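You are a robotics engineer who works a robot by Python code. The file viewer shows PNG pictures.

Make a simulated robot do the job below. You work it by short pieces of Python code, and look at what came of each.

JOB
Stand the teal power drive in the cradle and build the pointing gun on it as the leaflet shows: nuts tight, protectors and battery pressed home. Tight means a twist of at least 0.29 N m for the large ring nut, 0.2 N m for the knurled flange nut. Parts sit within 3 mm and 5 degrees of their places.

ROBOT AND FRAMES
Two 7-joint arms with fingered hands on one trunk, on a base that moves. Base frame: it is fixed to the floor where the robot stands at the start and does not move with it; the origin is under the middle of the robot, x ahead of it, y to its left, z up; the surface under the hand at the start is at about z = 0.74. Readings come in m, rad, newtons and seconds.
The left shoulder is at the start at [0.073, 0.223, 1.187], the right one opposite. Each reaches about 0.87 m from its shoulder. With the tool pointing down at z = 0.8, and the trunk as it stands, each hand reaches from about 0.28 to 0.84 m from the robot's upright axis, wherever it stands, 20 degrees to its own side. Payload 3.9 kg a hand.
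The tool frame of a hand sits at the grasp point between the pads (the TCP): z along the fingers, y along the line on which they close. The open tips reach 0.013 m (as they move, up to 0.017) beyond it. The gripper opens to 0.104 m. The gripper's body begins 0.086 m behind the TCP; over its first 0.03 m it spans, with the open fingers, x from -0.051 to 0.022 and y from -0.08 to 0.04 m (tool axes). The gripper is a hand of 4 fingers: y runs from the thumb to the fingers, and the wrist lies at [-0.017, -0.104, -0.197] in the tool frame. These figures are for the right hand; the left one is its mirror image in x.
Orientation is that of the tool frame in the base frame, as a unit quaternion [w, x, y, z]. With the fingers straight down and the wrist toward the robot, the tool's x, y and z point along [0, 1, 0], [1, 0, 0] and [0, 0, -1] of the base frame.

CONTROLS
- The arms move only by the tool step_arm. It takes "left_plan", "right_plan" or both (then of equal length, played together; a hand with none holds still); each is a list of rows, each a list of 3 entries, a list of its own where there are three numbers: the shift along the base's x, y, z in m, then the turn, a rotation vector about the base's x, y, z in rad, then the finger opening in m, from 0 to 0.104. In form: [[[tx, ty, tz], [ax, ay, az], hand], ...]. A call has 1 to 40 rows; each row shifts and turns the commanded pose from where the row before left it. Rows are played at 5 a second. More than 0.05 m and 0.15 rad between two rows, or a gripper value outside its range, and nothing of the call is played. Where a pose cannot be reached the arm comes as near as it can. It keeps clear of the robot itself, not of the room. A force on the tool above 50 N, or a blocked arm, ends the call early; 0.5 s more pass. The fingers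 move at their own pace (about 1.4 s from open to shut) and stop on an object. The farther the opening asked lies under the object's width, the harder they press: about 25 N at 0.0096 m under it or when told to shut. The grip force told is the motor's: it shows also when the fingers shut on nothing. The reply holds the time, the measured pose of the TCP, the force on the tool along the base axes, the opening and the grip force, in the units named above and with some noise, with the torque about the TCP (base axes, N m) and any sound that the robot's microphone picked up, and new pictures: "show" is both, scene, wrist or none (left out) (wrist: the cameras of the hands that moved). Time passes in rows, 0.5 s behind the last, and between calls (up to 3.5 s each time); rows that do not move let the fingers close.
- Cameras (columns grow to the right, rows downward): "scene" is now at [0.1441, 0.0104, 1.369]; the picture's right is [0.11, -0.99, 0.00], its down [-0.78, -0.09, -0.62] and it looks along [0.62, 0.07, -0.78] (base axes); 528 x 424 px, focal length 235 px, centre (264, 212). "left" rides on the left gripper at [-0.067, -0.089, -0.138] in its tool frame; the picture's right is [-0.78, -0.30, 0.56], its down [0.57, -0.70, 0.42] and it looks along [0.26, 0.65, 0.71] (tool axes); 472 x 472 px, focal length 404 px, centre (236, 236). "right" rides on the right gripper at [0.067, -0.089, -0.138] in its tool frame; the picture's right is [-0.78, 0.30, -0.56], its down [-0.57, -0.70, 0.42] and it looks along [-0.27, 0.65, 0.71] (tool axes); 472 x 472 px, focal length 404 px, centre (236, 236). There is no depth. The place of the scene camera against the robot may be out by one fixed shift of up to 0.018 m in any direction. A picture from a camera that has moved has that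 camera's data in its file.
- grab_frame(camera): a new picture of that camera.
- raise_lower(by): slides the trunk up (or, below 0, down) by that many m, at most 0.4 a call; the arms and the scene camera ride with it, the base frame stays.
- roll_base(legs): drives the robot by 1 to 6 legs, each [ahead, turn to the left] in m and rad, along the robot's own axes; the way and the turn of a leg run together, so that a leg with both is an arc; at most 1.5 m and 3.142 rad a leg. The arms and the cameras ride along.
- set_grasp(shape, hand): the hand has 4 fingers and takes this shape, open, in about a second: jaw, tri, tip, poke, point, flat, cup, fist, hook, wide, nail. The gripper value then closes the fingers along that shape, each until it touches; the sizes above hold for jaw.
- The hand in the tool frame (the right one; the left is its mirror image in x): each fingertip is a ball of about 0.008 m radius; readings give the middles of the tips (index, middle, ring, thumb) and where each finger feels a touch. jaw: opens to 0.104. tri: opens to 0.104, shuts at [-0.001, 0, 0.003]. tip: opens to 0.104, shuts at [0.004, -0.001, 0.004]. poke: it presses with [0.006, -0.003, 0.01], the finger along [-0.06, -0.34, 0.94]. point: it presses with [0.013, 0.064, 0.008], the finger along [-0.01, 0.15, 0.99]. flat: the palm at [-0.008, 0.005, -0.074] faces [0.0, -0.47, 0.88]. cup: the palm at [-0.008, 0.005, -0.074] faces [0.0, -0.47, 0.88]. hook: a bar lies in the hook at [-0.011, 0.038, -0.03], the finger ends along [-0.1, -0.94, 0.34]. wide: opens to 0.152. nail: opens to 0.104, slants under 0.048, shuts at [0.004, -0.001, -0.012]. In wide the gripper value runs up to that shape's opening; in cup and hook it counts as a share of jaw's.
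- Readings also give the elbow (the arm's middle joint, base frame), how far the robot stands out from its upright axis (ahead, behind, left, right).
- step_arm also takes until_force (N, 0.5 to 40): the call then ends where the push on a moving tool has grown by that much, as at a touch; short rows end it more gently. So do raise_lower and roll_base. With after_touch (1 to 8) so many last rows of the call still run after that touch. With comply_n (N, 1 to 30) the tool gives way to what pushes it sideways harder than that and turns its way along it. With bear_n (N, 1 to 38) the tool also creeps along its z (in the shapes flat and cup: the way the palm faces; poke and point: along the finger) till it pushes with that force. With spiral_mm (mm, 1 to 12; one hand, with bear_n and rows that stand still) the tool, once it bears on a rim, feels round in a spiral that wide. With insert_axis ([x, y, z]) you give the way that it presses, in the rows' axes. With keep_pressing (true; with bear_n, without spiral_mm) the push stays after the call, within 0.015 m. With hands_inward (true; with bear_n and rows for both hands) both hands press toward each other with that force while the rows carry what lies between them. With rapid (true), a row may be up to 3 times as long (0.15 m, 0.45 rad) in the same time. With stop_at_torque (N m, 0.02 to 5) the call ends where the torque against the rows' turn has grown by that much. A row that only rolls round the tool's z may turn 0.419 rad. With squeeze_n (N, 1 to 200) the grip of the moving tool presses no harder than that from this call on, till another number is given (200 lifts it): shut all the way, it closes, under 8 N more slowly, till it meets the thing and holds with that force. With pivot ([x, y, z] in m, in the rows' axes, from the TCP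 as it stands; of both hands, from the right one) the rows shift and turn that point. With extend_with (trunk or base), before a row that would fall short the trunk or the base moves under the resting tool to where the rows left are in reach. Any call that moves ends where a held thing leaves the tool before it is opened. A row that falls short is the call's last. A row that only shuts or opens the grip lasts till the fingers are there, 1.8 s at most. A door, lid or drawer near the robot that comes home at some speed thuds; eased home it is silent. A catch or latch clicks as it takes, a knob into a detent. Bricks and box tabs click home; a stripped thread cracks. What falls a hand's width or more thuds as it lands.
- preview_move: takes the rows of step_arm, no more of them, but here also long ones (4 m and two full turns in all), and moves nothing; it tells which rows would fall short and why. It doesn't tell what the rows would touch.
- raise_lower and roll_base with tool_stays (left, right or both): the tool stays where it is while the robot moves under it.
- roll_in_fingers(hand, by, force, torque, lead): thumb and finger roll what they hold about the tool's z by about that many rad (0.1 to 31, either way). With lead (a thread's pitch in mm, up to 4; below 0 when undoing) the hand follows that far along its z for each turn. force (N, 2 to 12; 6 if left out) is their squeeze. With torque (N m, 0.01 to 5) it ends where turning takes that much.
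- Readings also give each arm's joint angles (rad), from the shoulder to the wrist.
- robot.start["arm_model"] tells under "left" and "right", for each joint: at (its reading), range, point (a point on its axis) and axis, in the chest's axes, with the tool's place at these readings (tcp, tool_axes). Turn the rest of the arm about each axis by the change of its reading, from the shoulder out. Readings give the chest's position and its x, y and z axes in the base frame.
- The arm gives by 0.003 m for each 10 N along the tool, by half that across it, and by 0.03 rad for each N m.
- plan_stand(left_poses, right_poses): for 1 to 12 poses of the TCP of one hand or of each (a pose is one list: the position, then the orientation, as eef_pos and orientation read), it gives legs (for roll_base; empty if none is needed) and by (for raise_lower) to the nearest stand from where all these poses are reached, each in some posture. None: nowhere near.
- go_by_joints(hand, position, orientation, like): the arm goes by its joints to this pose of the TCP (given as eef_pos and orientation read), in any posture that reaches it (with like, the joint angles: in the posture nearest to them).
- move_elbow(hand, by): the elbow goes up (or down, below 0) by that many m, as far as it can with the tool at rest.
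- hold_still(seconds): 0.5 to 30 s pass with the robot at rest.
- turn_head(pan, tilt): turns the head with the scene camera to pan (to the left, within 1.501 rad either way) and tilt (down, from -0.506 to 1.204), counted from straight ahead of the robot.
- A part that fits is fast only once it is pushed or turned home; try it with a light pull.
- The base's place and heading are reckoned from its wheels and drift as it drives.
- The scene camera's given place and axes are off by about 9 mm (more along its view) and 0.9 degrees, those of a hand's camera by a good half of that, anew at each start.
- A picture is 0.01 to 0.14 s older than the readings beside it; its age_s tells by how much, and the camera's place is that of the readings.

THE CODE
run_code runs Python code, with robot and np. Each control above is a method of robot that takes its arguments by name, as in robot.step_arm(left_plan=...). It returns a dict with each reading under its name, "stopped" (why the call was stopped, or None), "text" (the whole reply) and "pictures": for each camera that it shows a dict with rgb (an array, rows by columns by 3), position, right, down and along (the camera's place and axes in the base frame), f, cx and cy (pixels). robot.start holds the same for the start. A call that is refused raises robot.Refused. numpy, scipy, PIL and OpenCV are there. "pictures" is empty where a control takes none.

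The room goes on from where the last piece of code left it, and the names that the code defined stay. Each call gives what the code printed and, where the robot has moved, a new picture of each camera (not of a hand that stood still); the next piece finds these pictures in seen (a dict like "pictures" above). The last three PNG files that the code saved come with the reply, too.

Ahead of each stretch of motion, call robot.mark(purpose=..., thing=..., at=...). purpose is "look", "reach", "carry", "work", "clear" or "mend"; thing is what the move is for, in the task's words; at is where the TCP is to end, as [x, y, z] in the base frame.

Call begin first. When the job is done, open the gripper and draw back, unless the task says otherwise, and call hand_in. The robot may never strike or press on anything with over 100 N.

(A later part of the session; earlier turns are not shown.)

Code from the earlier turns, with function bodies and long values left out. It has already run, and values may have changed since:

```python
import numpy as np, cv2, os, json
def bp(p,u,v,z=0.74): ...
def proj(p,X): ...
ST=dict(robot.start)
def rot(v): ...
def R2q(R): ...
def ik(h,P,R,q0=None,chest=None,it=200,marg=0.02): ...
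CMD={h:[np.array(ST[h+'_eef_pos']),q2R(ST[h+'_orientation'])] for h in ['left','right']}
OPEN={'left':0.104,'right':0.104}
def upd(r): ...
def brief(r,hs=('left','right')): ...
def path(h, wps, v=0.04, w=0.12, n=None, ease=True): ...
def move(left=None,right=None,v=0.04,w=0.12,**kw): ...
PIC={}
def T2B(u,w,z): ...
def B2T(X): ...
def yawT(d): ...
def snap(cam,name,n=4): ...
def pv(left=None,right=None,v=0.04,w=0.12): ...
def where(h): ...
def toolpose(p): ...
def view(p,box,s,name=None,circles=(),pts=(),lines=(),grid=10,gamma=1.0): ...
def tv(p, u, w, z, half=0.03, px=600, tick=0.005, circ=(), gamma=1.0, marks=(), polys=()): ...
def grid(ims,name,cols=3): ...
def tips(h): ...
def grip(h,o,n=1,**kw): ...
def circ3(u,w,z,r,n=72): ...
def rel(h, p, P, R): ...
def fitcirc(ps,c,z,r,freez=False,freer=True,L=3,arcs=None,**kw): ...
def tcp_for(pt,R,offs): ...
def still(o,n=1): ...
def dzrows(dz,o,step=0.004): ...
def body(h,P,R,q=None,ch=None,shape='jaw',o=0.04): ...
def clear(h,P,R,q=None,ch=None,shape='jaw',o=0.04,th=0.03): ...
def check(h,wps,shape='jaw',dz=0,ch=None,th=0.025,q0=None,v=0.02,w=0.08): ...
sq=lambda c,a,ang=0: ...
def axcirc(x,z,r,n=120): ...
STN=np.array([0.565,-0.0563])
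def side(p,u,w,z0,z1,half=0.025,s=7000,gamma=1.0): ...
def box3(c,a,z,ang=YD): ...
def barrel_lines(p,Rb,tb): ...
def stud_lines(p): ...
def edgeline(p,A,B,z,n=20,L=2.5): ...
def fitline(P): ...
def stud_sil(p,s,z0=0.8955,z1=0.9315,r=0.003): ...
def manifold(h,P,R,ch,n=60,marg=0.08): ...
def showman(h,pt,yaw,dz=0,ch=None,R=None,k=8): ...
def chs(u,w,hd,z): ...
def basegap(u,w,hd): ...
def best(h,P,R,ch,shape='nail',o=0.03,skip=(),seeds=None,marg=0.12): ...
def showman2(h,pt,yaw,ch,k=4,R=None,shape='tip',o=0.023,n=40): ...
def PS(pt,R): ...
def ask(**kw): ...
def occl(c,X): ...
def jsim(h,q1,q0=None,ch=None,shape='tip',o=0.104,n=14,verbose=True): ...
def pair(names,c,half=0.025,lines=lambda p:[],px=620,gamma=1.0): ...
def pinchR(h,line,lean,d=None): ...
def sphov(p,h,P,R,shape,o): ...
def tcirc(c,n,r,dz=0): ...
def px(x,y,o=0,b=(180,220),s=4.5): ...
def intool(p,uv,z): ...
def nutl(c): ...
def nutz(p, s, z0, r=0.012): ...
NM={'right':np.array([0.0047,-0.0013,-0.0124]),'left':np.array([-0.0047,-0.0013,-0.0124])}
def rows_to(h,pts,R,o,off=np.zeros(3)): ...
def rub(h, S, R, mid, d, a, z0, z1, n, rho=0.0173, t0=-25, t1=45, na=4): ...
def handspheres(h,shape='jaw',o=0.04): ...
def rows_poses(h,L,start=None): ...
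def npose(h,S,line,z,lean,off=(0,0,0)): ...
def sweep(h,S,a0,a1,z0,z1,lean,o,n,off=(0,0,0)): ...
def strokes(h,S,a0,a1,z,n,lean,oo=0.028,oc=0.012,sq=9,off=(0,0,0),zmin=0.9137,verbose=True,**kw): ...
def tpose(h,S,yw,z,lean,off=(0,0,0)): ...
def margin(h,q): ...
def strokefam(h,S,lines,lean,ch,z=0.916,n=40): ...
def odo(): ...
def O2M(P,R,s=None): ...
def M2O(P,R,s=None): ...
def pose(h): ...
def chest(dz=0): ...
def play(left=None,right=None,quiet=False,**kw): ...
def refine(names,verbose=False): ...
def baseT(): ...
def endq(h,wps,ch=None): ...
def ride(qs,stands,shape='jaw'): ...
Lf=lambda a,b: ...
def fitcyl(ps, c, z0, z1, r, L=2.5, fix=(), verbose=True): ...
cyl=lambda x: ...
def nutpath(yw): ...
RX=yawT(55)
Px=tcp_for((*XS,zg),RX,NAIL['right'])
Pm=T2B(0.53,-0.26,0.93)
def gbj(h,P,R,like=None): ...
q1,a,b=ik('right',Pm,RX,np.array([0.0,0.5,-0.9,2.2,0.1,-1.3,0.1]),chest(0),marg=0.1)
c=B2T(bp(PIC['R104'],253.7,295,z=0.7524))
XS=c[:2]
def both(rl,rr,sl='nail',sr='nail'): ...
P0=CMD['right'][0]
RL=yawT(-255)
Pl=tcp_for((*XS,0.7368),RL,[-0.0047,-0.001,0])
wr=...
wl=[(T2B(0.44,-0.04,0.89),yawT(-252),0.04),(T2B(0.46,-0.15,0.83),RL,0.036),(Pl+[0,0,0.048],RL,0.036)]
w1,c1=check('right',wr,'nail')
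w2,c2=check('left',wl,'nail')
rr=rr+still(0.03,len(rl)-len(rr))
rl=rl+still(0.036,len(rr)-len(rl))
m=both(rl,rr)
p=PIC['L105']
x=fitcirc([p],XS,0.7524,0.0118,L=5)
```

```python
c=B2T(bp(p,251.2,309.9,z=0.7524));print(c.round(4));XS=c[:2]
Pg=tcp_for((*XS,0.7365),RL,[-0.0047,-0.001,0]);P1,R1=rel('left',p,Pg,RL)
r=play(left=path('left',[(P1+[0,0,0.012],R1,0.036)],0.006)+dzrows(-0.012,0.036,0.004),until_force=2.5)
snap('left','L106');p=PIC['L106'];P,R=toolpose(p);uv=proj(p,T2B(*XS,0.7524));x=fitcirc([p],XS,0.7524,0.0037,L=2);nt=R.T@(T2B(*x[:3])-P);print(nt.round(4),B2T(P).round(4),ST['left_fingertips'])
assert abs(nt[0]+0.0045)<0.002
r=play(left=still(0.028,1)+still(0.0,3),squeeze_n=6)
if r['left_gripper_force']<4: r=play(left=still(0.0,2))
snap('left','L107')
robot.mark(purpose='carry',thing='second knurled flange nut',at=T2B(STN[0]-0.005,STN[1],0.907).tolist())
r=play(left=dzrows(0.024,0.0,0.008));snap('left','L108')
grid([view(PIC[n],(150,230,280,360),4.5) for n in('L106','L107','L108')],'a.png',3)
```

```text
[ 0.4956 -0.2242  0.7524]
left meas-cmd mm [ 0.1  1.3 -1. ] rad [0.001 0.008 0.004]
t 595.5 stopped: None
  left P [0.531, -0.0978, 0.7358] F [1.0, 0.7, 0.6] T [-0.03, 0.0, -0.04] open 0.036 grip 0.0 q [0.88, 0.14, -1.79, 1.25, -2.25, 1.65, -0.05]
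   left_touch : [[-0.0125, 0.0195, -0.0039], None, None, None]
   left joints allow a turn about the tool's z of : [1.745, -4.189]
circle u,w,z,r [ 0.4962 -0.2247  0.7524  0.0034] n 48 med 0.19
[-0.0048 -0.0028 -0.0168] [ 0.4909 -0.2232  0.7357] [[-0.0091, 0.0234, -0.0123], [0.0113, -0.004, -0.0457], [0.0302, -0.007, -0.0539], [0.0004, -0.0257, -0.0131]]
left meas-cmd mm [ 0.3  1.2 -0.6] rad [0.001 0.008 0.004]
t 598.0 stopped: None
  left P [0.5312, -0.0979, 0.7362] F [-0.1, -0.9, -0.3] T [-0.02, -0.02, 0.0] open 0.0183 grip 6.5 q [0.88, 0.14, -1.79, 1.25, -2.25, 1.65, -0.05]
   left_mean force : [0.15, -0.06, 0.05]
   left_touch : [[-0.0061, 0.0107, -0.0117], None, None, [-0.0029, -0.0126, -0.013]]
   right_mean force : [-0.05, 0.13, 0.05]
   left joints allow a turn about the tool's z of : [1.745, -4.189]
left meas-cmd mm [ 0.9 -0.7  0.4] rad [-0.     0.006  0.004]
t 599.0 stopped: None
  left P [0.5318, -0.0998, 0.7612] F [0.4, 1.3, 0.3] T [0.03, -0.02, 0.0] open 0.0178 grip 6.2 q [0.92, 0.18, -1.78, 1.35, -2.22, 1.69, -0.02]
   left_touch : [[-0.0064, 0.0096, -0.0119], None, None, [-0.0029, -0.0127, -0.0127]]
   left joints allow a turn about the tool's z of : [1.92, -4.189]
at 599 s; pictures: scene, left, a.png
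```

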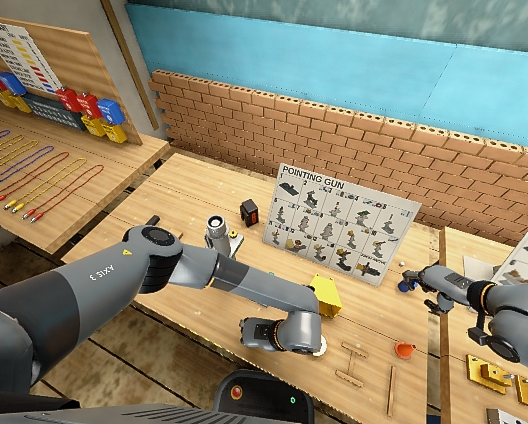

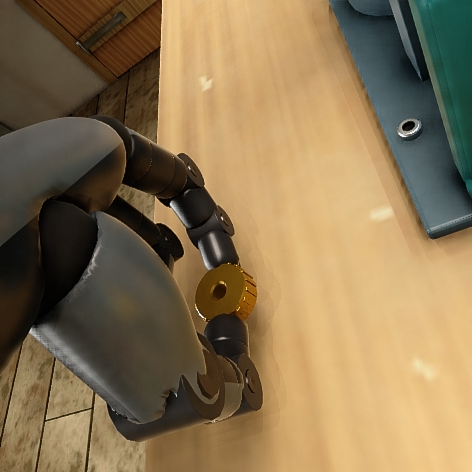

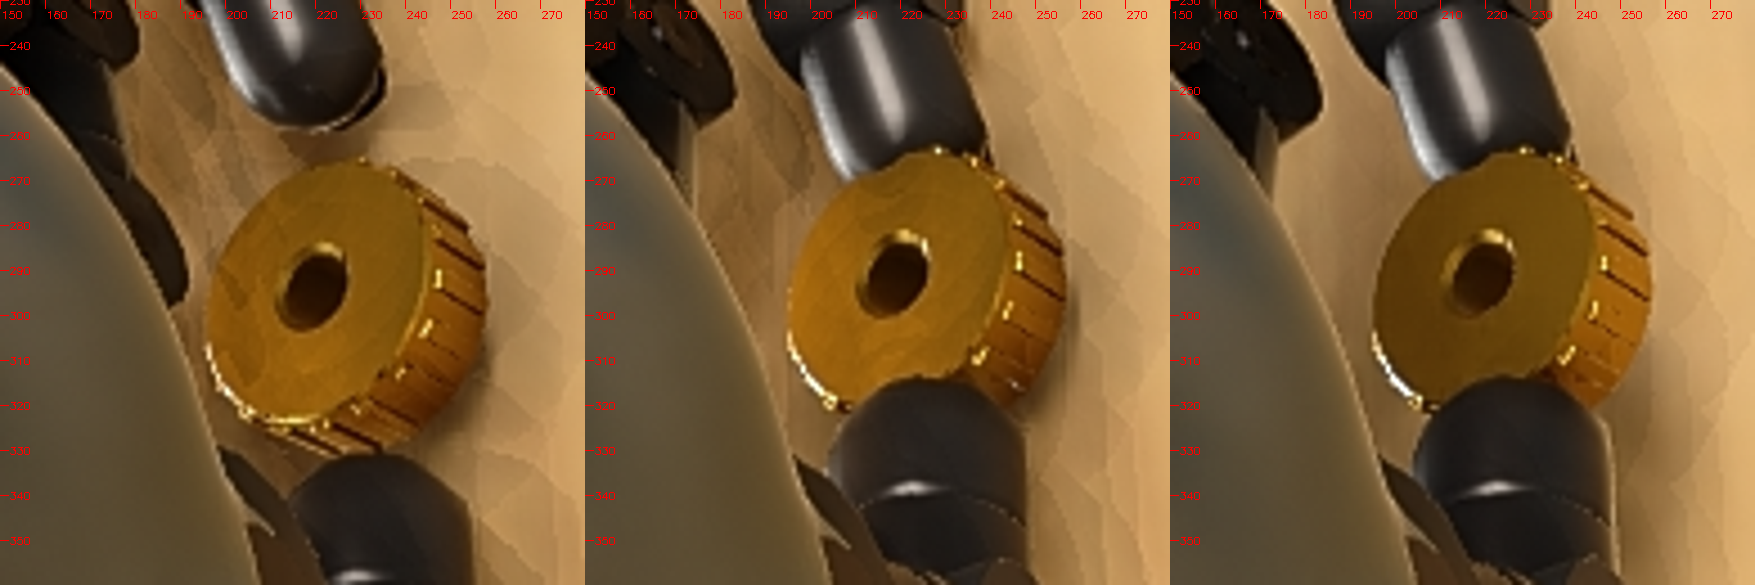

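```python
NTL=intool(PIC['L108'],(218.2,290.2),-0.0165);print(NTL.round(4))
RP=yawT(97);Pt=tcp_for((*STN,0.948),RP,NTL)
wl=[(T2B(0.495,-0.19,0.87),yawT(103),0.0),(Pt+T2B(-0.035,-0.05,0.02),yawT(99),0.0),(Pt+T2B(-0.004,0,0.02),RP,0.0)]
w_,c_=check('left',wl+[(Pt+[0,0,-0.02],RP,0.0)],'nail');pv(left=wl+[(Pt,RP,0.0)]);assert w_<0.005 and c_['barrel'][0]>0.006
r=move(left=wl,v=0.03,quiet=True)
r=move(left=[(Pt,RP,0.0)],v=0.005,until_force=3);where('left')
snap('left','L109');snap('scene','S109');refine(['L109'])
p=PIC['L109'];P,R=toolpose(p);nc=B2T(P+R@NTL);print(nc.round(4))
grid(pair(['L109'],(*STN,0.93),px=800,half=0.035,lines=lambda p:nutl(nc)[:2]+[circ3(*STN,0.9295,0.003),circ3(*STN,0.907,0.003)],gamma=0.7)+[tv(p,*STN,0.907,0.016,800,tick=0.001,circ=[(*STN,0.003),(*STN,0.0104)],gamma=0.6)],'a.png',2)
```

```text
[-0.0045 -0.0003 -0.0165]
left ik 0.0003 q [1.23, 0.83, -1.69, 1.87, -2.13, 1.7, -0.36] clear {'barrel': (0.01, [0.566, -0.061, 1.021]), 'drive': (0.011, [0.57, -0.04, 0.923])}
preview 9 rows: every row is in reach
left meas-cmd mm [-0.6 -0.1  0.2] rad [0.001 0.004 0.009]
t 603.2 stopped: None
  left P [0.558, 0.0797, 0.9317] F [0.9, -0.8, -0.6] T [-0.01, -0.02, 0.01] open 0.0178 grip 6.1 q [1.4, 0.82, -1.83, 1.89, -1.99, 1.61, -0.3]
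   left_touch : [[-0.005, 0.0103, -0.0117], None, None, [-0.0029, -0.0129, -0.0132]]
   left joints allow a turn about the tool's z of : [3.142, -3.84]
left T [ 0.5599 -0.0565  0.9317] yaw 97.5 z-axis [-0.004  0.002 -1.   ]
matches 1 0 pruned 0 {'L109': (1, [-0.0, -0.1, -0.0, 0.2, 0.0, -0.1])}
[ 0.5649 -0.0564  0.9485]
at 603 s; pictures: scene, left, a.png
```

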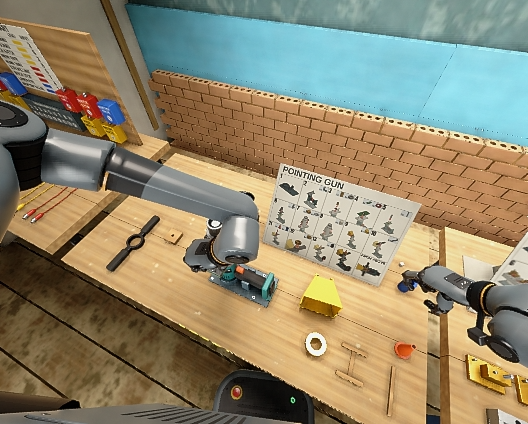

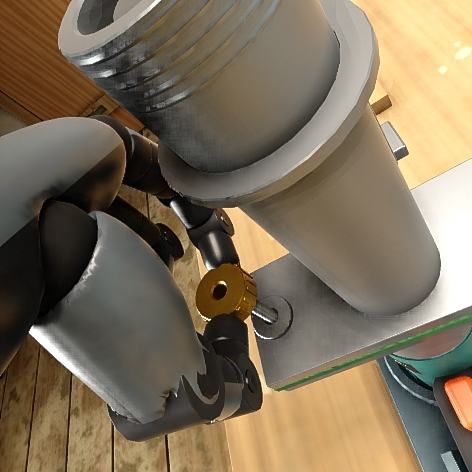

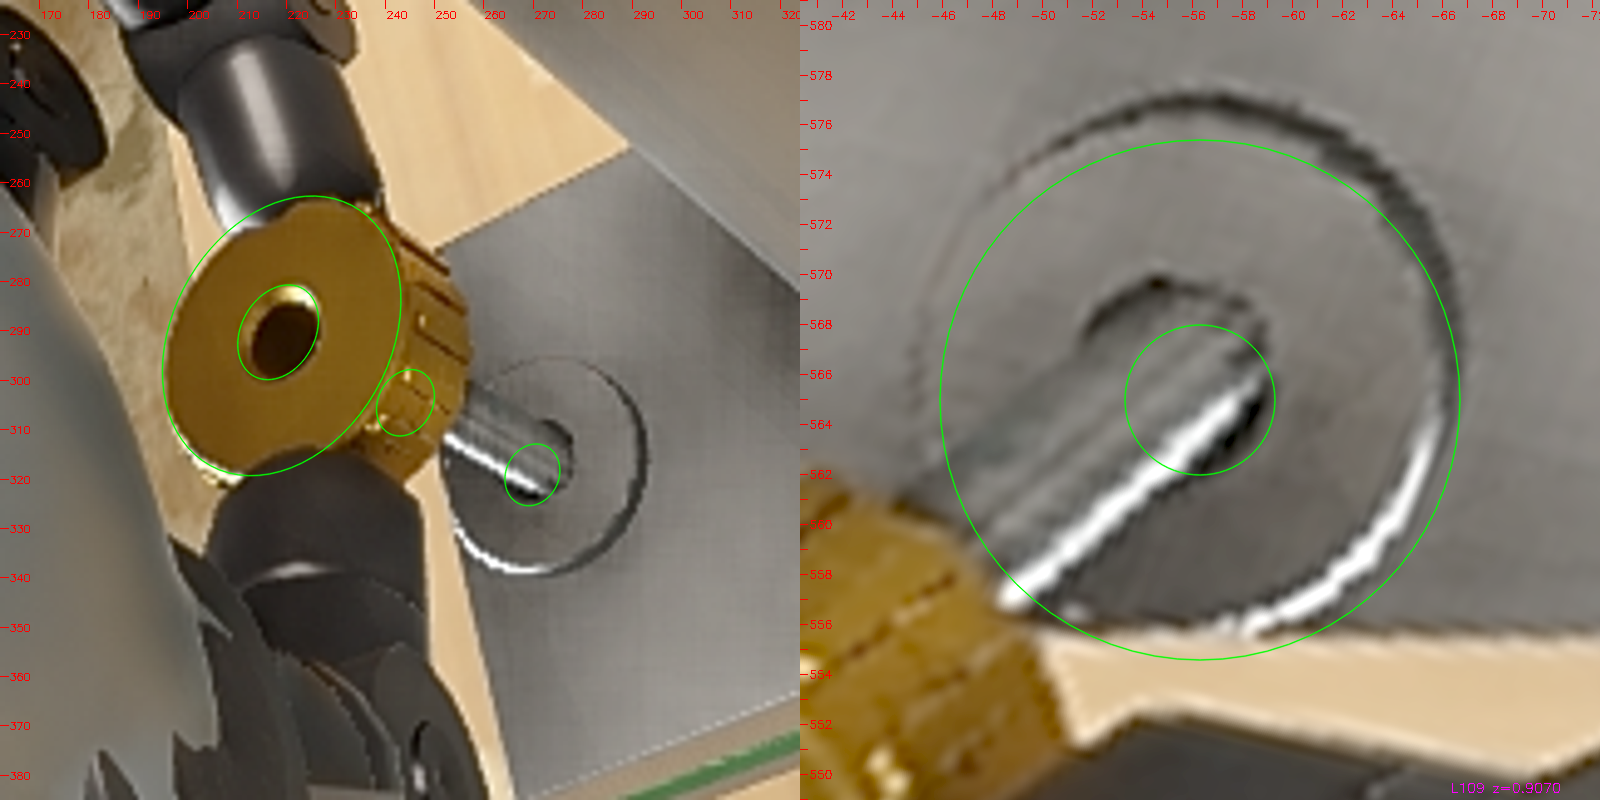

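```python
SN=np.array([0.566,-0.0557])
r=play(left=[[T2B(0.0009,0.0007,-0.002).tolist(),[0,0,0],0.0]]+dzrows(-0.012,0.0,0.0015),until_force=2.5)
snap('left','L110');p=PIC['L110'];P,R=toolpose(p);nc=B2T(P+R@NTL);print(nc.round(4))
if not r['stopped']:
    d=np.clip(SN-nc[:2],-0.001,0.001)*0.7
    r=play(left=[[T2B(d[0],d[1],-0.002).tolist(),[0,0,0],0.0]]+dzrows(-0.012,0.0,0.0015),until_force=2.5)
snap('left','L111');p=PIC['L111'];P,R=toolpose(p);nc=B2T(P+R@NTL);print(nc.round(4))
grid(pair(['L110','L111'],(*SN,0.925),px=800,half=0.035,gamma=0.7),'a.png',2)
```

```text
left meas-cmd mm [0.5 0.3 9.7] rad [-0.     0.002  0.007]
t 604.7 stopped: stopped in row 5 (left hand): the force on the tool changed by as much as was asked; the commanded pose now lies on the row's line, as far along as the tool got
  left P [0.5598, 0.081, 0.9272] F [0.0, 0.4, -0.7] T [0.0, 0.01, -0.01] open 0.0177 grip 5.8 q [1.4, 0.82, -1.84, 1.88, -2.0, 1.61, -0.31]
   left_touch : [[-0.0056, 0.0105, -0.0125], None, None, [-0.0032, -0.013, -0.0131]]
   left joints allow a turn about the tool's z of : [3.142, -3.84]
   stopped in row 5 (left hand) : the force on the tool changed by as much as was asked; the commanded pose now lies on the row's line, as far along as the tool got
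[ 0.5673 -0.0561  0.9431]
[ 0.5673 -0.0561  0.9431]
at 605 s; pictures: scene, left, a.png
```

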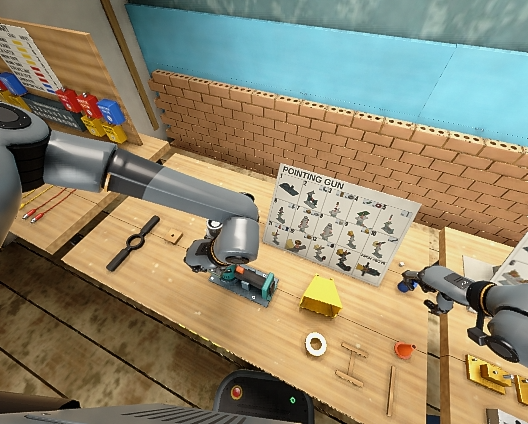

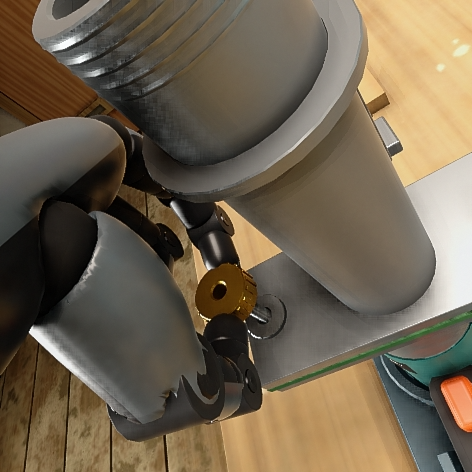

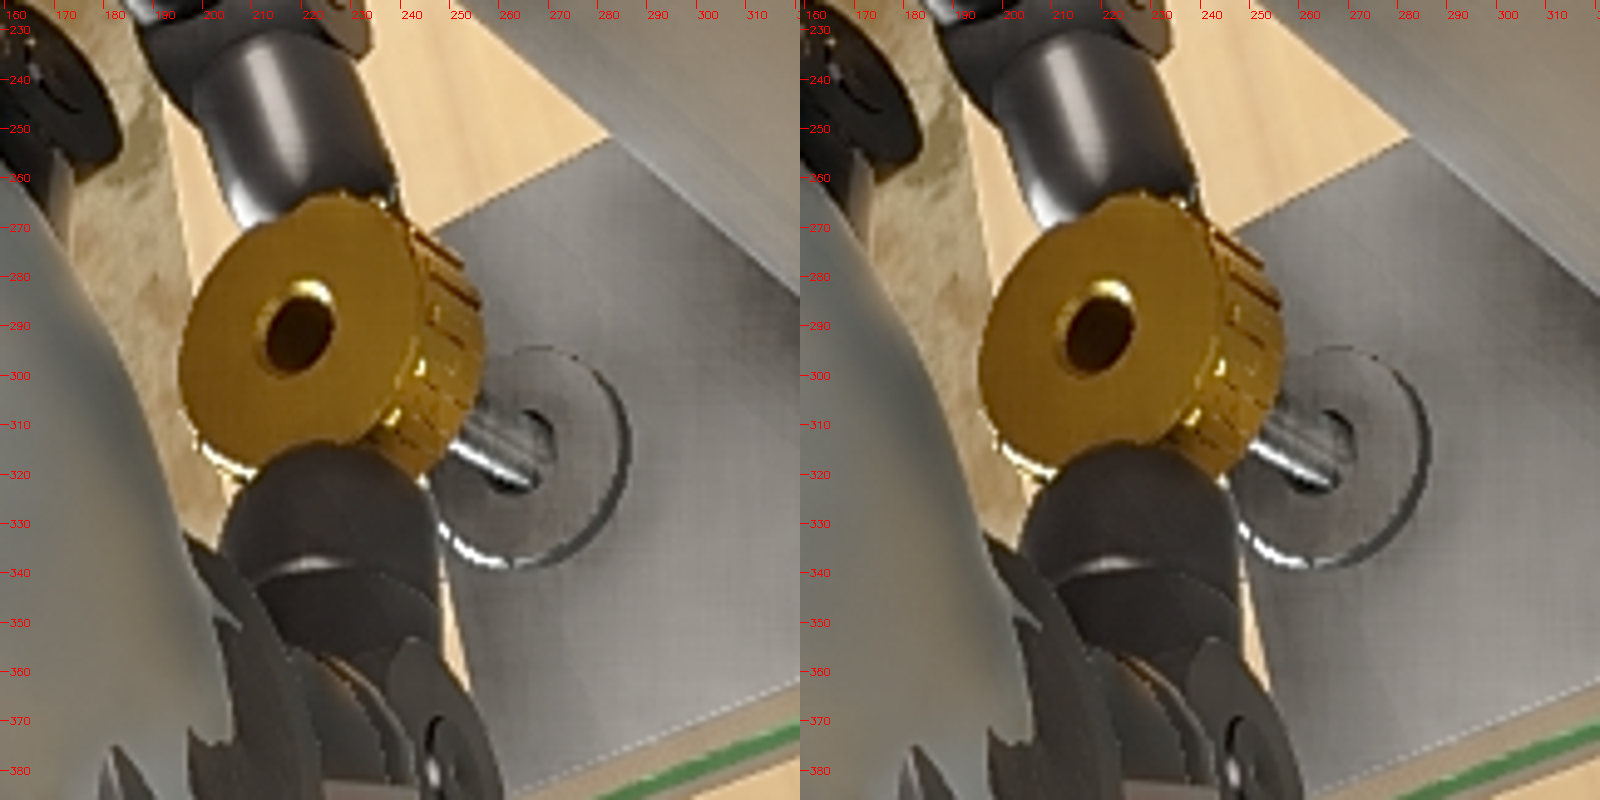

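```python
p=PIC['L111'];x=fitcirc([p],SN,0.907,0.0104,L=2,freer=False)
grid([tv(p,*SN,0.907,0.016,700,tick=0.001,circ=[(*SN,0.003),(*nc[:2],0.003)],gamma=0.6),side(p,*SN,0.895,0.965,0.02,10000,0.7)],'a.png',2)
```

```text
circle u,w,z,r [ 0.5673 -0.0563  0.907   0.0104] n 48 med 0.3
at 605 s; pictures: a.png
```

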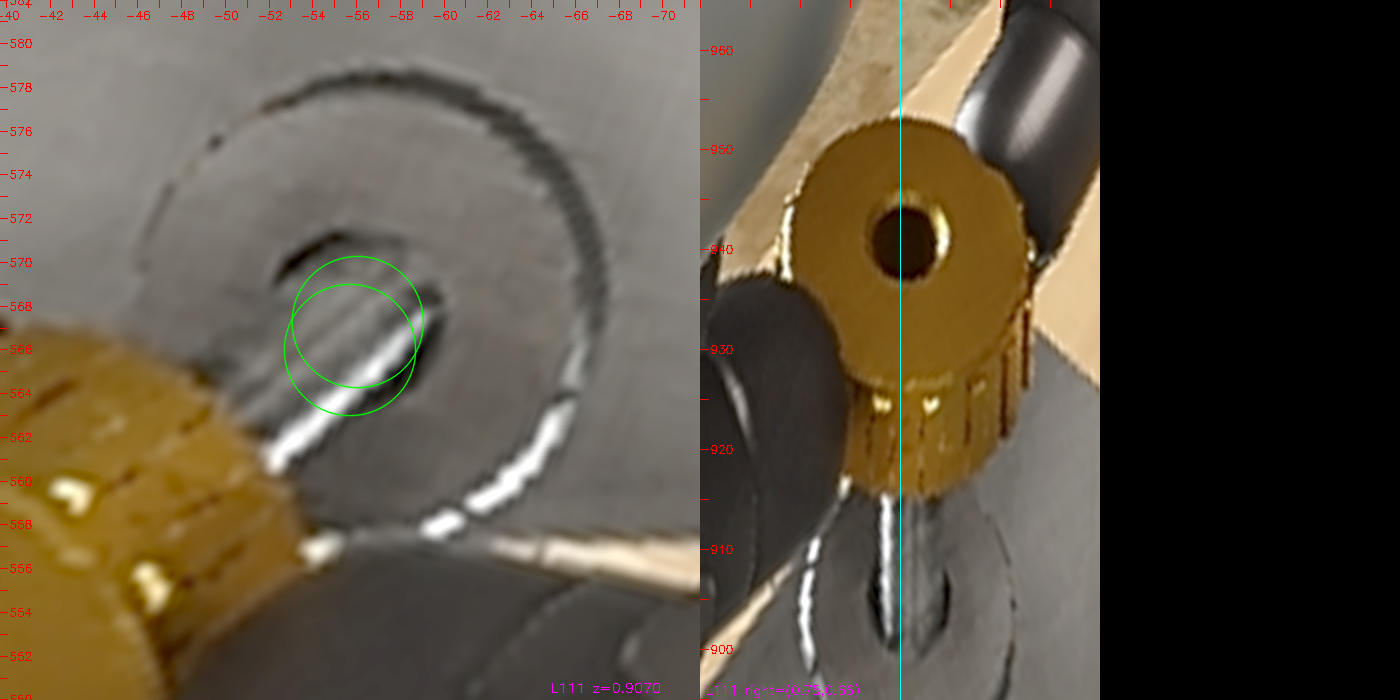

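```python
r=play(left=dzrows(-0.024,0.0,0.0015),until_force=3.2)
snap('left','L112');p=PIC['L112'];P,R=toolpose(p);nc=B2T(P+R@NTL);print(nc.round(4))
grid(pair(['L112'],(*SN,0.925),px=700,half=0.035,gamma=0.7),'a.png',1)
```

```text
left meas-cmd mm [ 0.   0.5 22.8] rad [-0.     0.    -0.002]
t 606.0 stopped: stopped in row 4 (left hand): the force on the tool changed by as much as was asked; the commanded pose now lies on the row's line, as far along as the tool got
  left P [0.5598, 0.0815, 0.926] F [0.1, 0.6, 1.6] T [-0.03, 0.01, 0.02] open 0.0182 grip 7.0 q [1.39, 0.82, -1.84, 1.88, -2.0, 1.6, -0.31]
   left_touch : [[-0.0059, 0.01, -0.0113], None, None, [-0.003, -0.0128, -0.0144]]
   left joints allow a turn about the tool's z of : [1.571, -3.84]
   stopped in row 4 (left hand) : the force on the tool changed by as much as was asked; the commanded pose now lies on the row's line, as far along as the tool got
[ 0.5663 -0.0547  0.942 ]
at 606 s; pictures: scene, a.png
```

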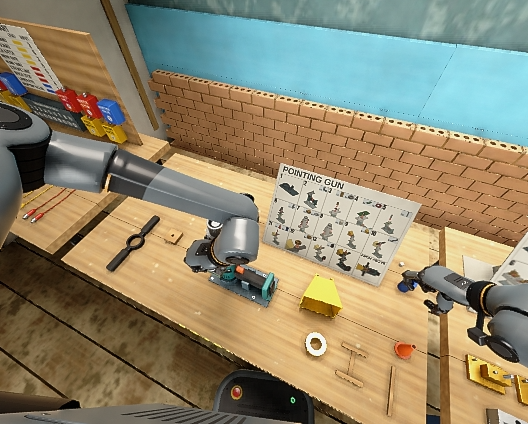

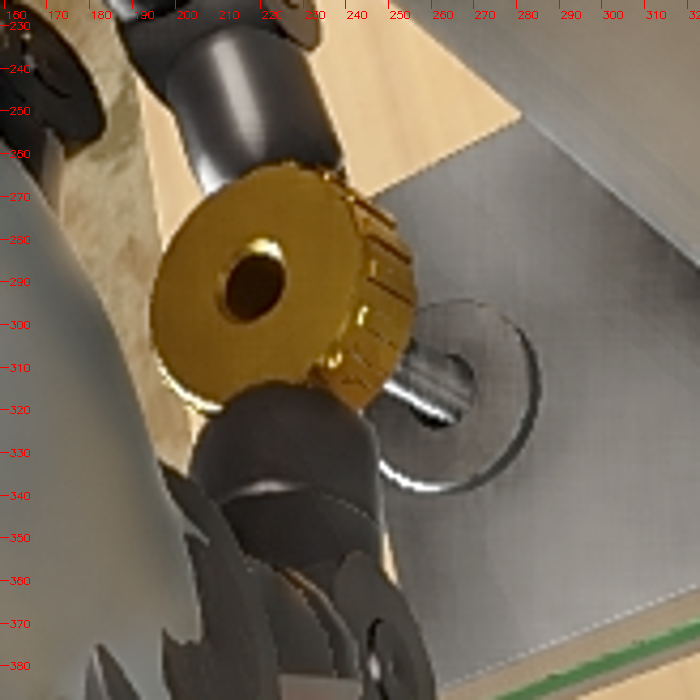

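```python
r=play(left=still(0.0,5),bear_n=3);print(B2T(np.array(r['left_mean force'])).round(2))
snap('left','L113');p=PIC['L113'];P,R=toolpose(p);nc=B2T(P+R@NTL);print(nc.round(4))
grid([view(PIC[n],(185,250,300,345),7.5,gamma=0.7) for n in('L109','L113')],'a.png',2)
```

```text
left meas-cmd mm [-0.7 -0.3 -0.7] rad [0. 0. 0.]
t 607.1 stopped: None
  left P [0.5591, 0.0812, 0.9253] F [0.7, 2.2, 2.6] T [0.01, -0.01, 0.01] open 0.0183 grip 6.1 q [1.39, 0.82, -1.84, 1.88, -2.0, 1.61, -0.3]
   left_mean force : [0.26, 2.66, 2.01]
   left_touch : [[-0.0068, 0.0102, -0.0118], None, None, [-0.0037, -0.0128, -0.0135]]
   right_mean force : [0.12, 0.12, -0.08]
   left joints allow a turn about the tool's z of : [1.571, -3.84]
[0.88 2.52 2.01]
[ 0.5661 -0.0556  0.9418]
at 607 s; pictures: scene, a.png
```

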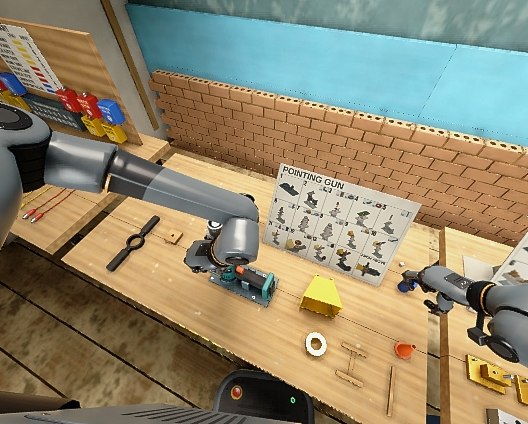

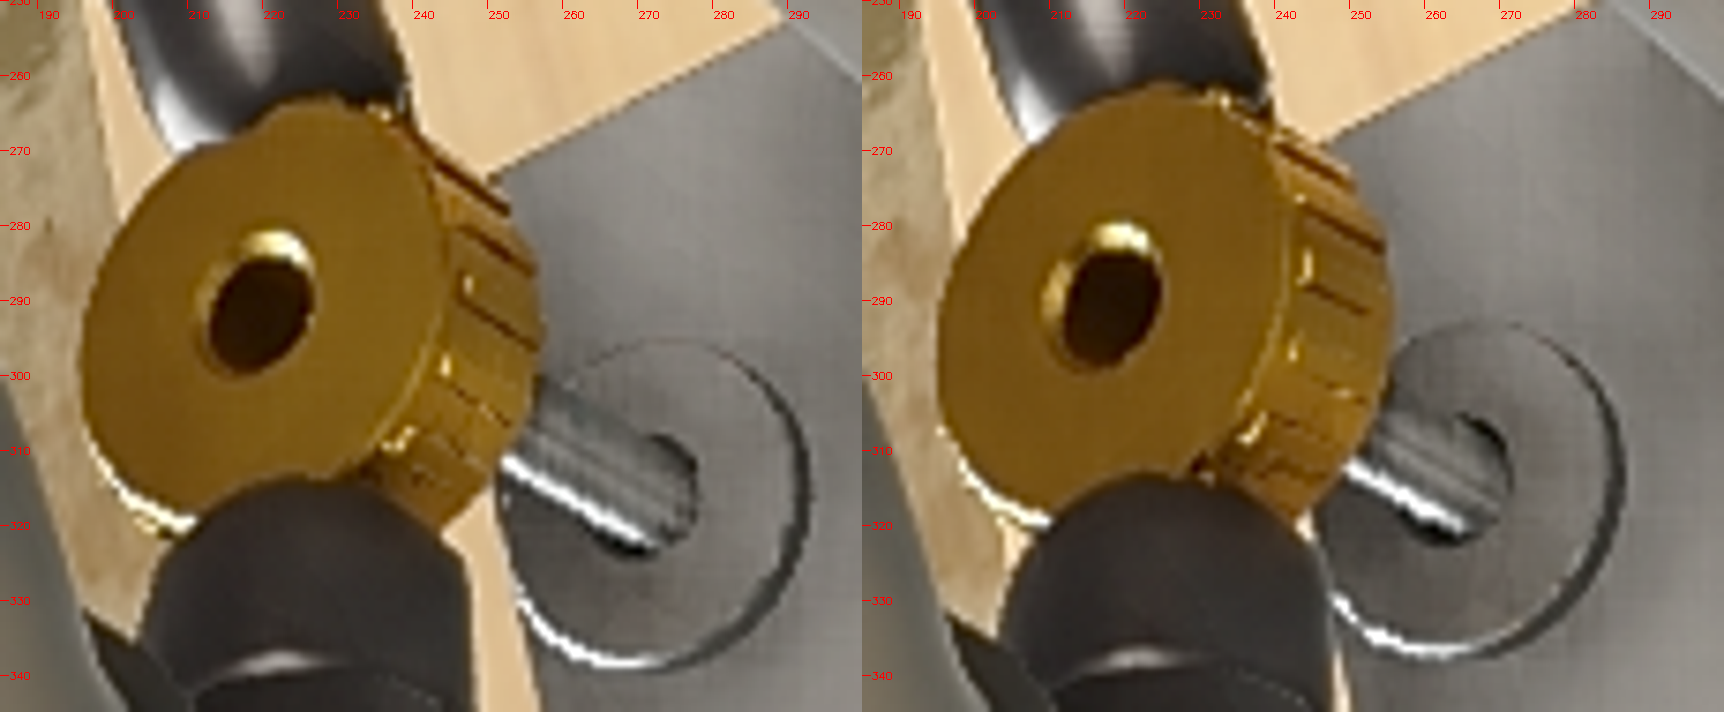

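```python
r=play(left=[[T2B(0.0005,0.0015,0.0).tolist(),[0,0,0],0.0]]+dzrows(-0.021,0.0,0.0015),until_force=4)
snap('left','L114');p=PIC['L114'];P,R=toolpose(p);nc=B2T(P+R@NTL);print(nc.round(4))
grid(pair(['L114'],(*SN,0.925),px=700,half=0.035,gamma=0.7),'a.png',1)
```

```text
left meas-cmd mm [-0.5 -0.6  4.2] rad [ 0.002  0.    -0.   ]
t 610.7 stopped: stopped in row 15 (left hand): the force on the tool changed by as much as was asked; the commanded pose now lies on the row's line, as far along as the tool got
  left P [0.5587, 0.0822, 0.9085] F [-0.8, 0.4, 0.8] T [0.02, 0.04, 0.0] open 0.0182 grip 6.2 q [1.36, 0.79, -1.85, 1.84, -2.02, 1.58, -0.3]
   left_touch : [[-0.0061, 0.0102, -0.0126], None, None, [-0.0019, -0.0134, -0.0139]]
   left joints allow a turn about the tool's z of : [3.316, -3.84]
   stopped in row 15 (left hand) : the force on the tool changed by as much as was asked; the commanded pose now lies on the row's line, as far along as the tool got
[ 0.5667 -0.054   0.9242]
at 611 s; pictures: scene, left, a.png
```

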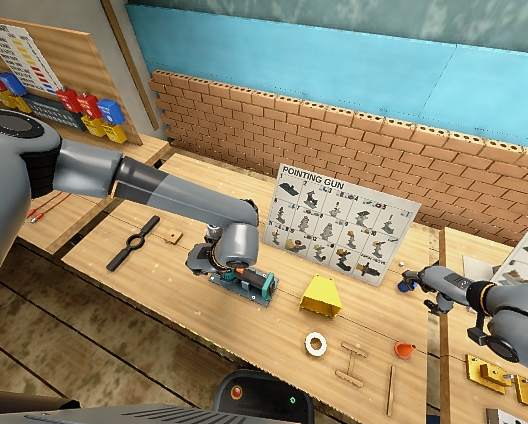

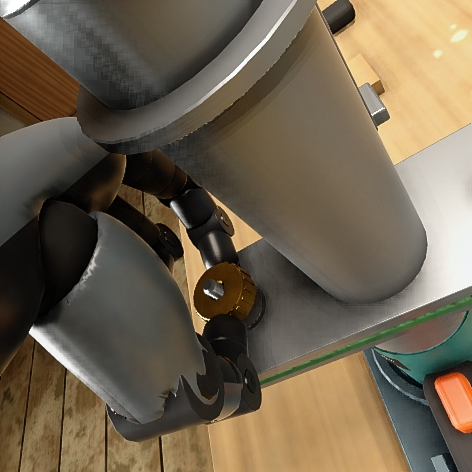

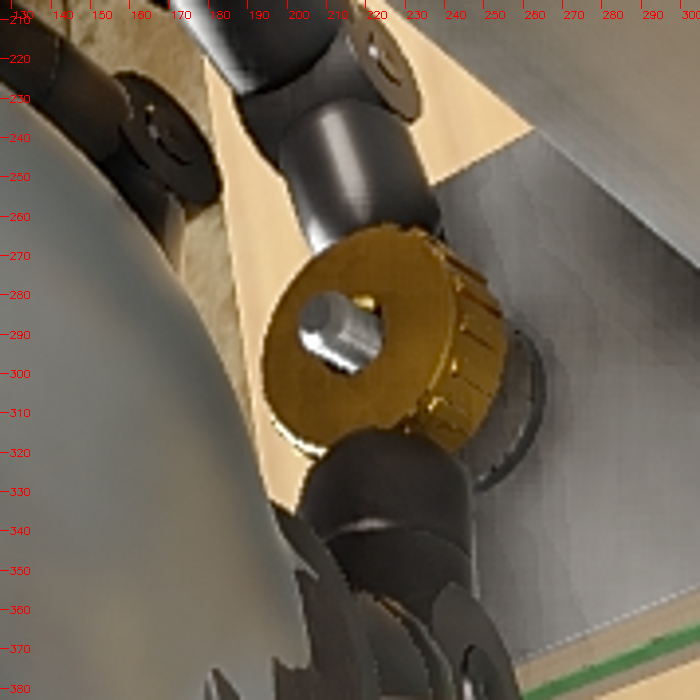

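```python
t=tips('left')[[0,3]].mean(0);print(t.round(4))
SN=np.array([0.5658,-0.0548])
q=np.array(ST['left_joint angles']);row=[]
for line in range(54,131,8):
    c=min(clear('left',*npose('left',SN,line,z,-7),None,None,'nail',0.028,0.06)['barrel'][0] for z in(0.92,0.9137))
    qq,a,b=ik('left',*npose('left',SN,line,0.916,-7),q,chest(0),marg=0.08);row.append((line,round(c*1000),round(float(a+b),3),round(float(qq[5]),2)))
print(row)
robot.mark(purpose='work',thing='second knurled flange nut',at=npose('left',SN,60,0.914,-7)[0].tolist())
r=play(left=still(0.0,3),bear_n=3);print(B2T(np.array(r['left_mean force'])).round(2))
P0,R0=CMD['left'];nm=B2T(P0+R0@NM['left']);print(nm.round(4))
L=[(*npose('left',nm[:2],a,nm[2],l),0.012) for a,l in((80,-2),(72,-4),(65,-6),(61,-7))]
r=play(left=rows_poses('left',L),rapid=True,squeeze_n=9)
```

```text
[ 0.5658 -0.0555  0.9212]
[(54, 4, 0.0, 1.38), (62, 8, 0.0, 1.43), (70, 13, 0.0, 1.48), (78, 18, 0.0, 1.53), (86, 20, 0.0, 1.57), (94, 19, 0.0, 1.6), (102, 18, 0.0, 1.63), (110, 16, 0.0, 1.65), (118, 10, 0.0, 1.67), (126, 3, 0.0, 1.68)]
left meas-cmd mm [-0.1  0.2  0.1] rad [-0.002 -0.     0.   ]
t 611.5 stopped: None
  left P [0.5586, 0.0824, 0.9086] F [-0.5, 1.4, 3.1] T [0.0, -0.02, -0.02] open 0.0182 grip 5.6 q [1.36, 0.79, -1.85, 1.84, -2.02, 1.58, -0.3]
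   left_mean force : [-0.43, 0.75, 2.46]
   left_touch : [[-0.0051, 0.0084, -0.012], None, None, [-0.0033, -0.0134, -0.0132]]
   right_mean force : [-0.01, -0.02, -0.13]
   left joints allow a turn about the tool's z of : [3.316, -3.84]
[-0.24  0.83  2.46]
[ 0.566  -0.0547  0.921 ]
left meas-cmd mm [ 0.2  0.6 -0.1] rad [0.001 0.008 0.001]
t 612.7 stopped: None
  left P [0.5606, 0.0849, 0.908] F [-0.2, 1.5, 1.6] T [-0.05, 0.01, 0.06] open 0.0185 grip 9.0 q [1.44, 0.86, -1.99, 2.06, -2.36, 1.43, -0.38]
   left_touch : [[-0.0074, 0.0085, -0.0126], None, None, [-0.0025, -0.0125, -0.0124]]
   left joints allow a turn about the tool's z of : [0.698, -4.363]
at 613 s; pictures: scene, left
```

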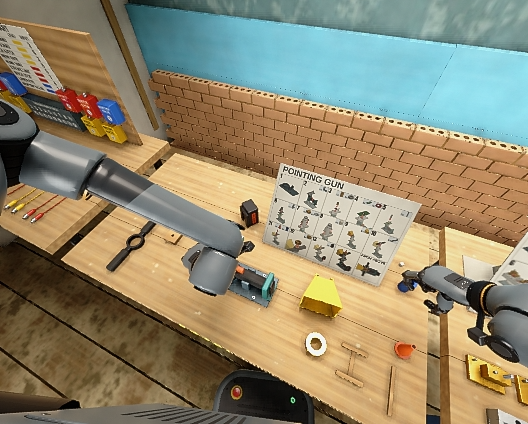

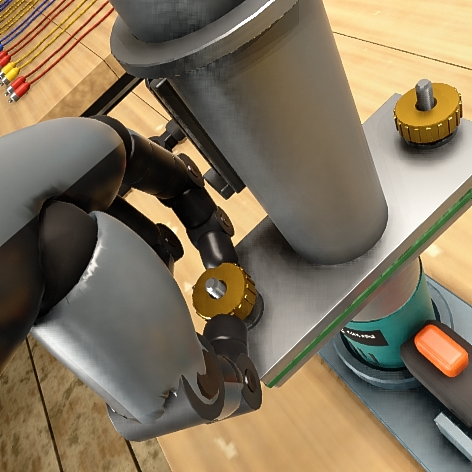

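```python
def strokes(h,S,a0,a1,z,n,lean,oo=0.028,oc=0.012,sq=9,off=(0,0,0),zmin=0.9140,tstop=0.12,**kw):
    dz=0.00013;off=np.array(off,float)
    while n>0:
        k=min(4,n);n-=k;L=[];last=(CMD[h][0],CMD[h][1])
        for i in range(k):
            z1=max(z-dz,zmin)
            L+=[(*last,oo)]+sweep(h,S,a1,a0,z,z,lean,oo,4,off);last=L[-1][:2]
            L+=[(*last,oc)]+sweep(h,S,a0,a1,z,z1,lean,oc,4,off);last=L[-1][:2];z=z1
        r=play(**{h:rows_poses(h,L)},rapid=True,squeeze_n=sq,quiet=True,**kw)
        t=tips(h)[[0,3]].mean(0);F=B2T(np.array(r[h+'_contact_force']))
        print('t',r['clock'],'z',round(z,4),'mid',((t-[*S,z])*1000).round(1),'F',F.round(1),'Tz',r[h+'_wrist_torque'][2],'open',r[h+'_opening'],r[h+'_gripper_force'],'q',np.round(r[h+'_joint angles'],1).tolist(),r['stopped'])
        if r['stopped'] or r[h+'_wrist_torque'][2]>tstop: break
    return z,r
snap('left','L115')
SN=np.array([0.566,-0.0543])
zz,r=strokes('left',SN,122,59,0.9195,16,-7)
snap('left','L116')
grid([view(PIC[n],(185,250,285,345),6,gamma=0.7) for n in('L115','L116')]+[view(PIC['L116'],(380,65,472,160),6,gamma=0.7)],'a.png',3)
```

```text
t 625.6 z 0.919 mid [ 0.5 -2.8 -2.9] F [ 1.7 -0.1 -0.6] Tz 0.04 open 0.0183 6.2 q [1.4, 0.9, -2.0, 2.1, -2.4, 1.4, -0.4] None
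t 638.2 z 0.9185 mid [ 0.3 -2.5 -2.2] F [ 1.5 -0.8  0.6] Tz 0.08 open 0.017 9.2 q [1.4, 0.9, -2.0, 2.1, -2.4, 1.4, -0.4] None
t 651.5 z 0.9179 mid [ 1.  -2.2 -2. ] F [ 1.1 -1.3  0.1] Tz 0.01 open 0.0179 9.0 q [1.4, 0.9, -1.9, 2.1, -2.4, 1.4, -0.4] None
t 664.6 z 0.9174 mid [-0.  -2.5 -1.9] F [ 1.4 -0.5  0.1] Tz 0.05 open 0.0171 7.9 q [1.4, 0.9, -1.9, 2.1, -2.4, 1.5, -0.5] None
at 665 s; pictures: scene, a.png
```

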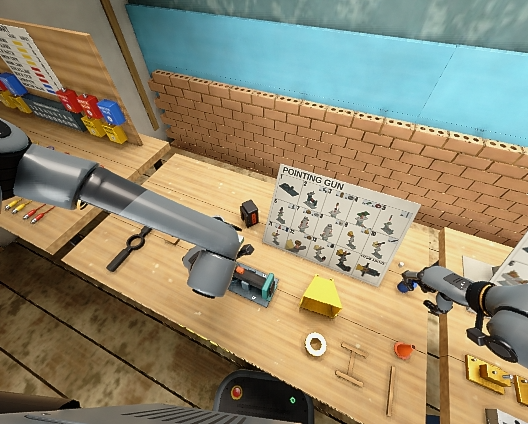

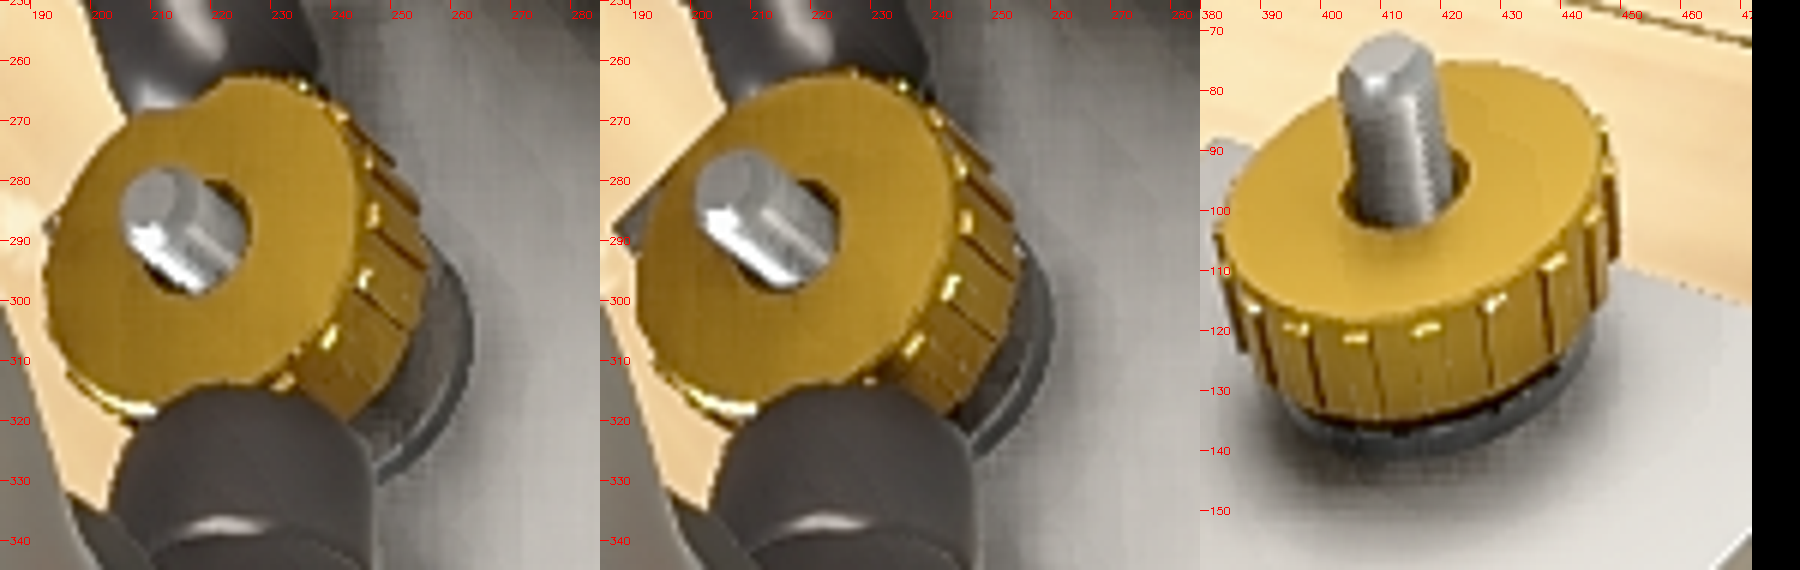

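```python
zz,r=strokes('left',SN,122,59,0.9178,24,-7,off=(0.0005,0.0,0.0012),tstop=0.11,zmin=0.9145)
snap('left','L117')
grid([view(PIC[n],(185,250,285,345),6,gamma=0.7) for n in('L115','L116','L117')],'a.png',3)
```

```text
t 677.3 z 0.9173 mid [ 1.8 -1.3  2.6] F [ 0.8 -2.3  0.1] Tz 0.04 open 0.0184 8.5 q [1.3, 0.9, -1.9, 2.1, -2.4, 1.5, -0.5] None
t 690.7 z 0.9168 mid [ 1.1 -1.6  2.3] F [ 0.5 -1.2  0.1] Tz 0.06 open 0.0166 9.2 q [1.3, 0.9, -1.9, 2.1, -2.4, 1.5, -0.5] None
t 704.0 z 0.9162 mid [ 1.6 -0.7  3.9] F [ 1.1 -1.5  0.5] Tz 0.03 open 0.0182 9.0 q [1.3, 0.9, -1.9, 2.1, -2.4, 1.5, -0.5] None
t 716.9 z 0.9157 mid [ 2.  -1.3  4.2] F [ 0.2 -2.1  0.3] Tz 0.06 open 0.0184 9.1 q [1.3, 0.9, -1.8, 2.1, -2.5, 1.5, -0.5] None
t 729.8 z 0.9152 mid [ 3.  -1.   5.4] F [-0.6 -2.4  7. ] Tz -0.13 open 0.0184 8.9 q [1.3, 0.9, -1.9, 2.1, -2.5, 1.5, -0.5] None
t 743.0 z 0.9147 mid [ 1.5 -1.2  5.1] F [ 2.3 -2.1  0.4] Tz 0.07 open 0.0185 9.6 q [1.3, 0.9, -1.8, 2.1, -2.5, 1.5, -0.5] None
at 743 s; pictures: scene, a.png
```

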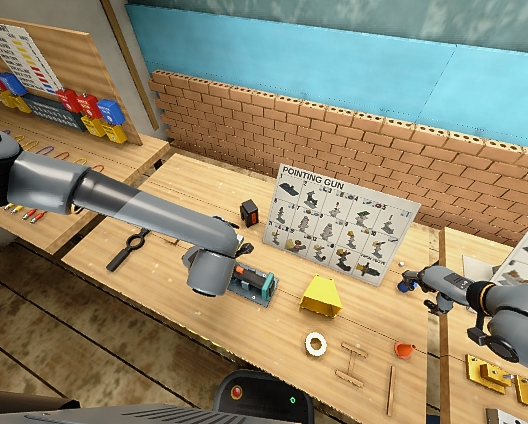

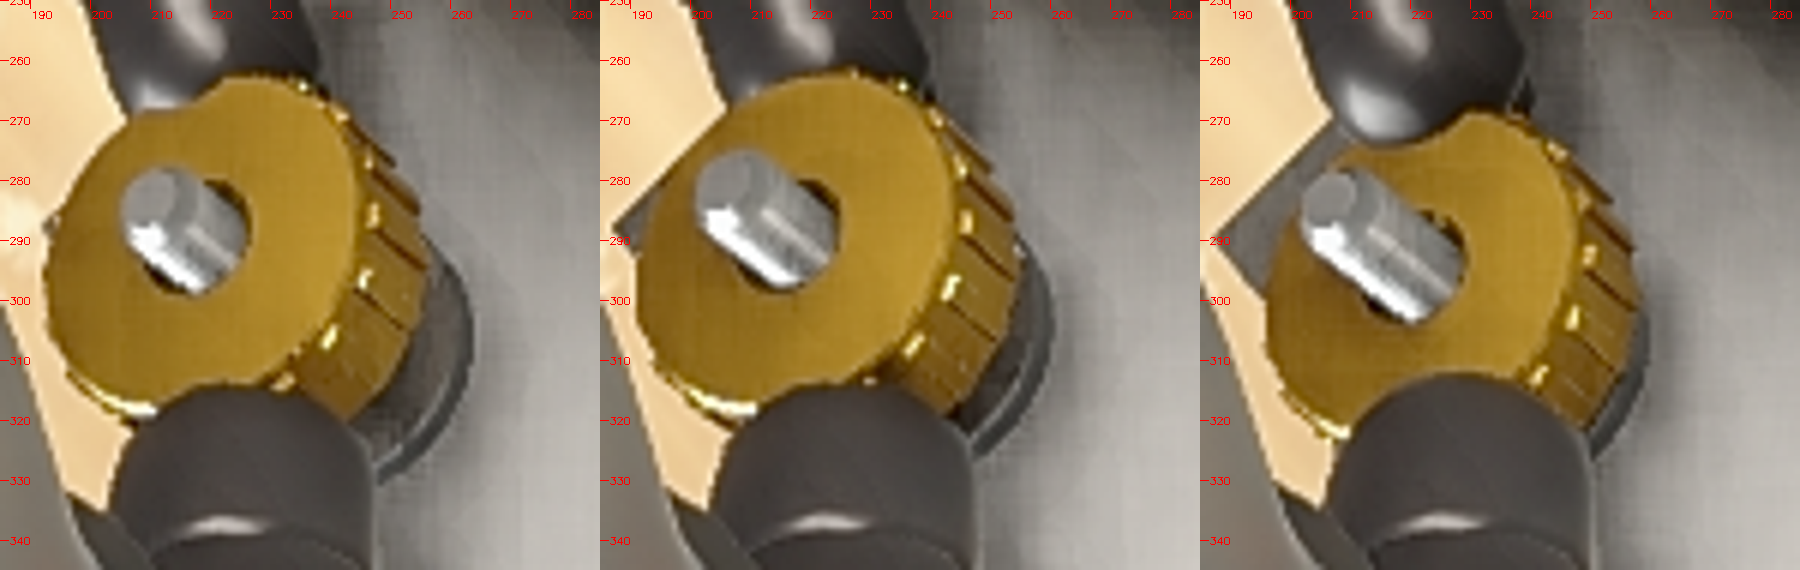

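```python
CMD['left']=list(toolpose(PIC['L117']));print(B2T(CMD['left'][0]).round(4),B2T(pose('left')[0]).round(4))
SN=np.array([0.5665,-0.0552])
for yw in(80,90,100,110,120,128): print(yw,clear('left',*tpose('left',SN,yw,0.915,-5),None,None,'tri',0.03,0.06)['barrel'][0],end=' | ')
r=grip('left',0.032,1,quiet=True)
Pt,Rt=tpose('left',SN,98,0.9205,-5)
r=move(left=[(Pt,Rt,0.034)],v=0.006,w=0.14,quiet=True)
r=upd(robot.set_grasp(shape='tri',hand='left'));OPEN['left']=0.104
r=play(left=path('left',[(*tpose('left',SN,104,0.9175,-5),0.04),(*tpose('left',SN,121,0.915,-5),0.034)],n=6))
snap('left','L118');p=PIC['L118'];P,R=toolpose(p);print(tips('left').round(4),ST['left_fingertips'])
grid(pair(['L118'],(*SN,0.918),px=800,half=0.04,lines=lambda p:nutl((*SN,0.919))[:2],gamma=0.65),'a.png',1)
```

```text
[ 0.5655 -0.0522  0.9062] [ 0.5647 -0.0526  0.9067]
80 0.006 | 90 0.012 | 100 0.016 | 110 0.015 | 120 0.012 | 128 0.006 | left meas-cmd mm [-0.3 -0.2 -1.4] rad [-0.     0.007  0.009]
t 748.5 stopped: None
  left P [0.565, 0.0821, 0.9172] F [0.7, -0.5, 0.5] T [0.0, 0.01, -0.01] open 0.0337 grip 0.2 q [1.16, 0.79, -1.59, 1.74, -2.0, 1.78, -0.05]
   left joints allow a turn about the tool's z of : [1.745, -3.316]
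[[ 0.5626 -0.0294  0.9141]
 [ 0.5451 -0.0394  0.9119]
 [ 0.5422 -0.0803  0.9679]
 [ 0.5812 -0.0778  0.9143]] [[-0.0095, 0.0249, 0.004], [0.0108, 0.0256, 0.0045], [0.0299, -0.0075, -0.0534], [-0.0001, -0.026, 0.0028]]
at 748 s; pictures: scene, left, a.png
```

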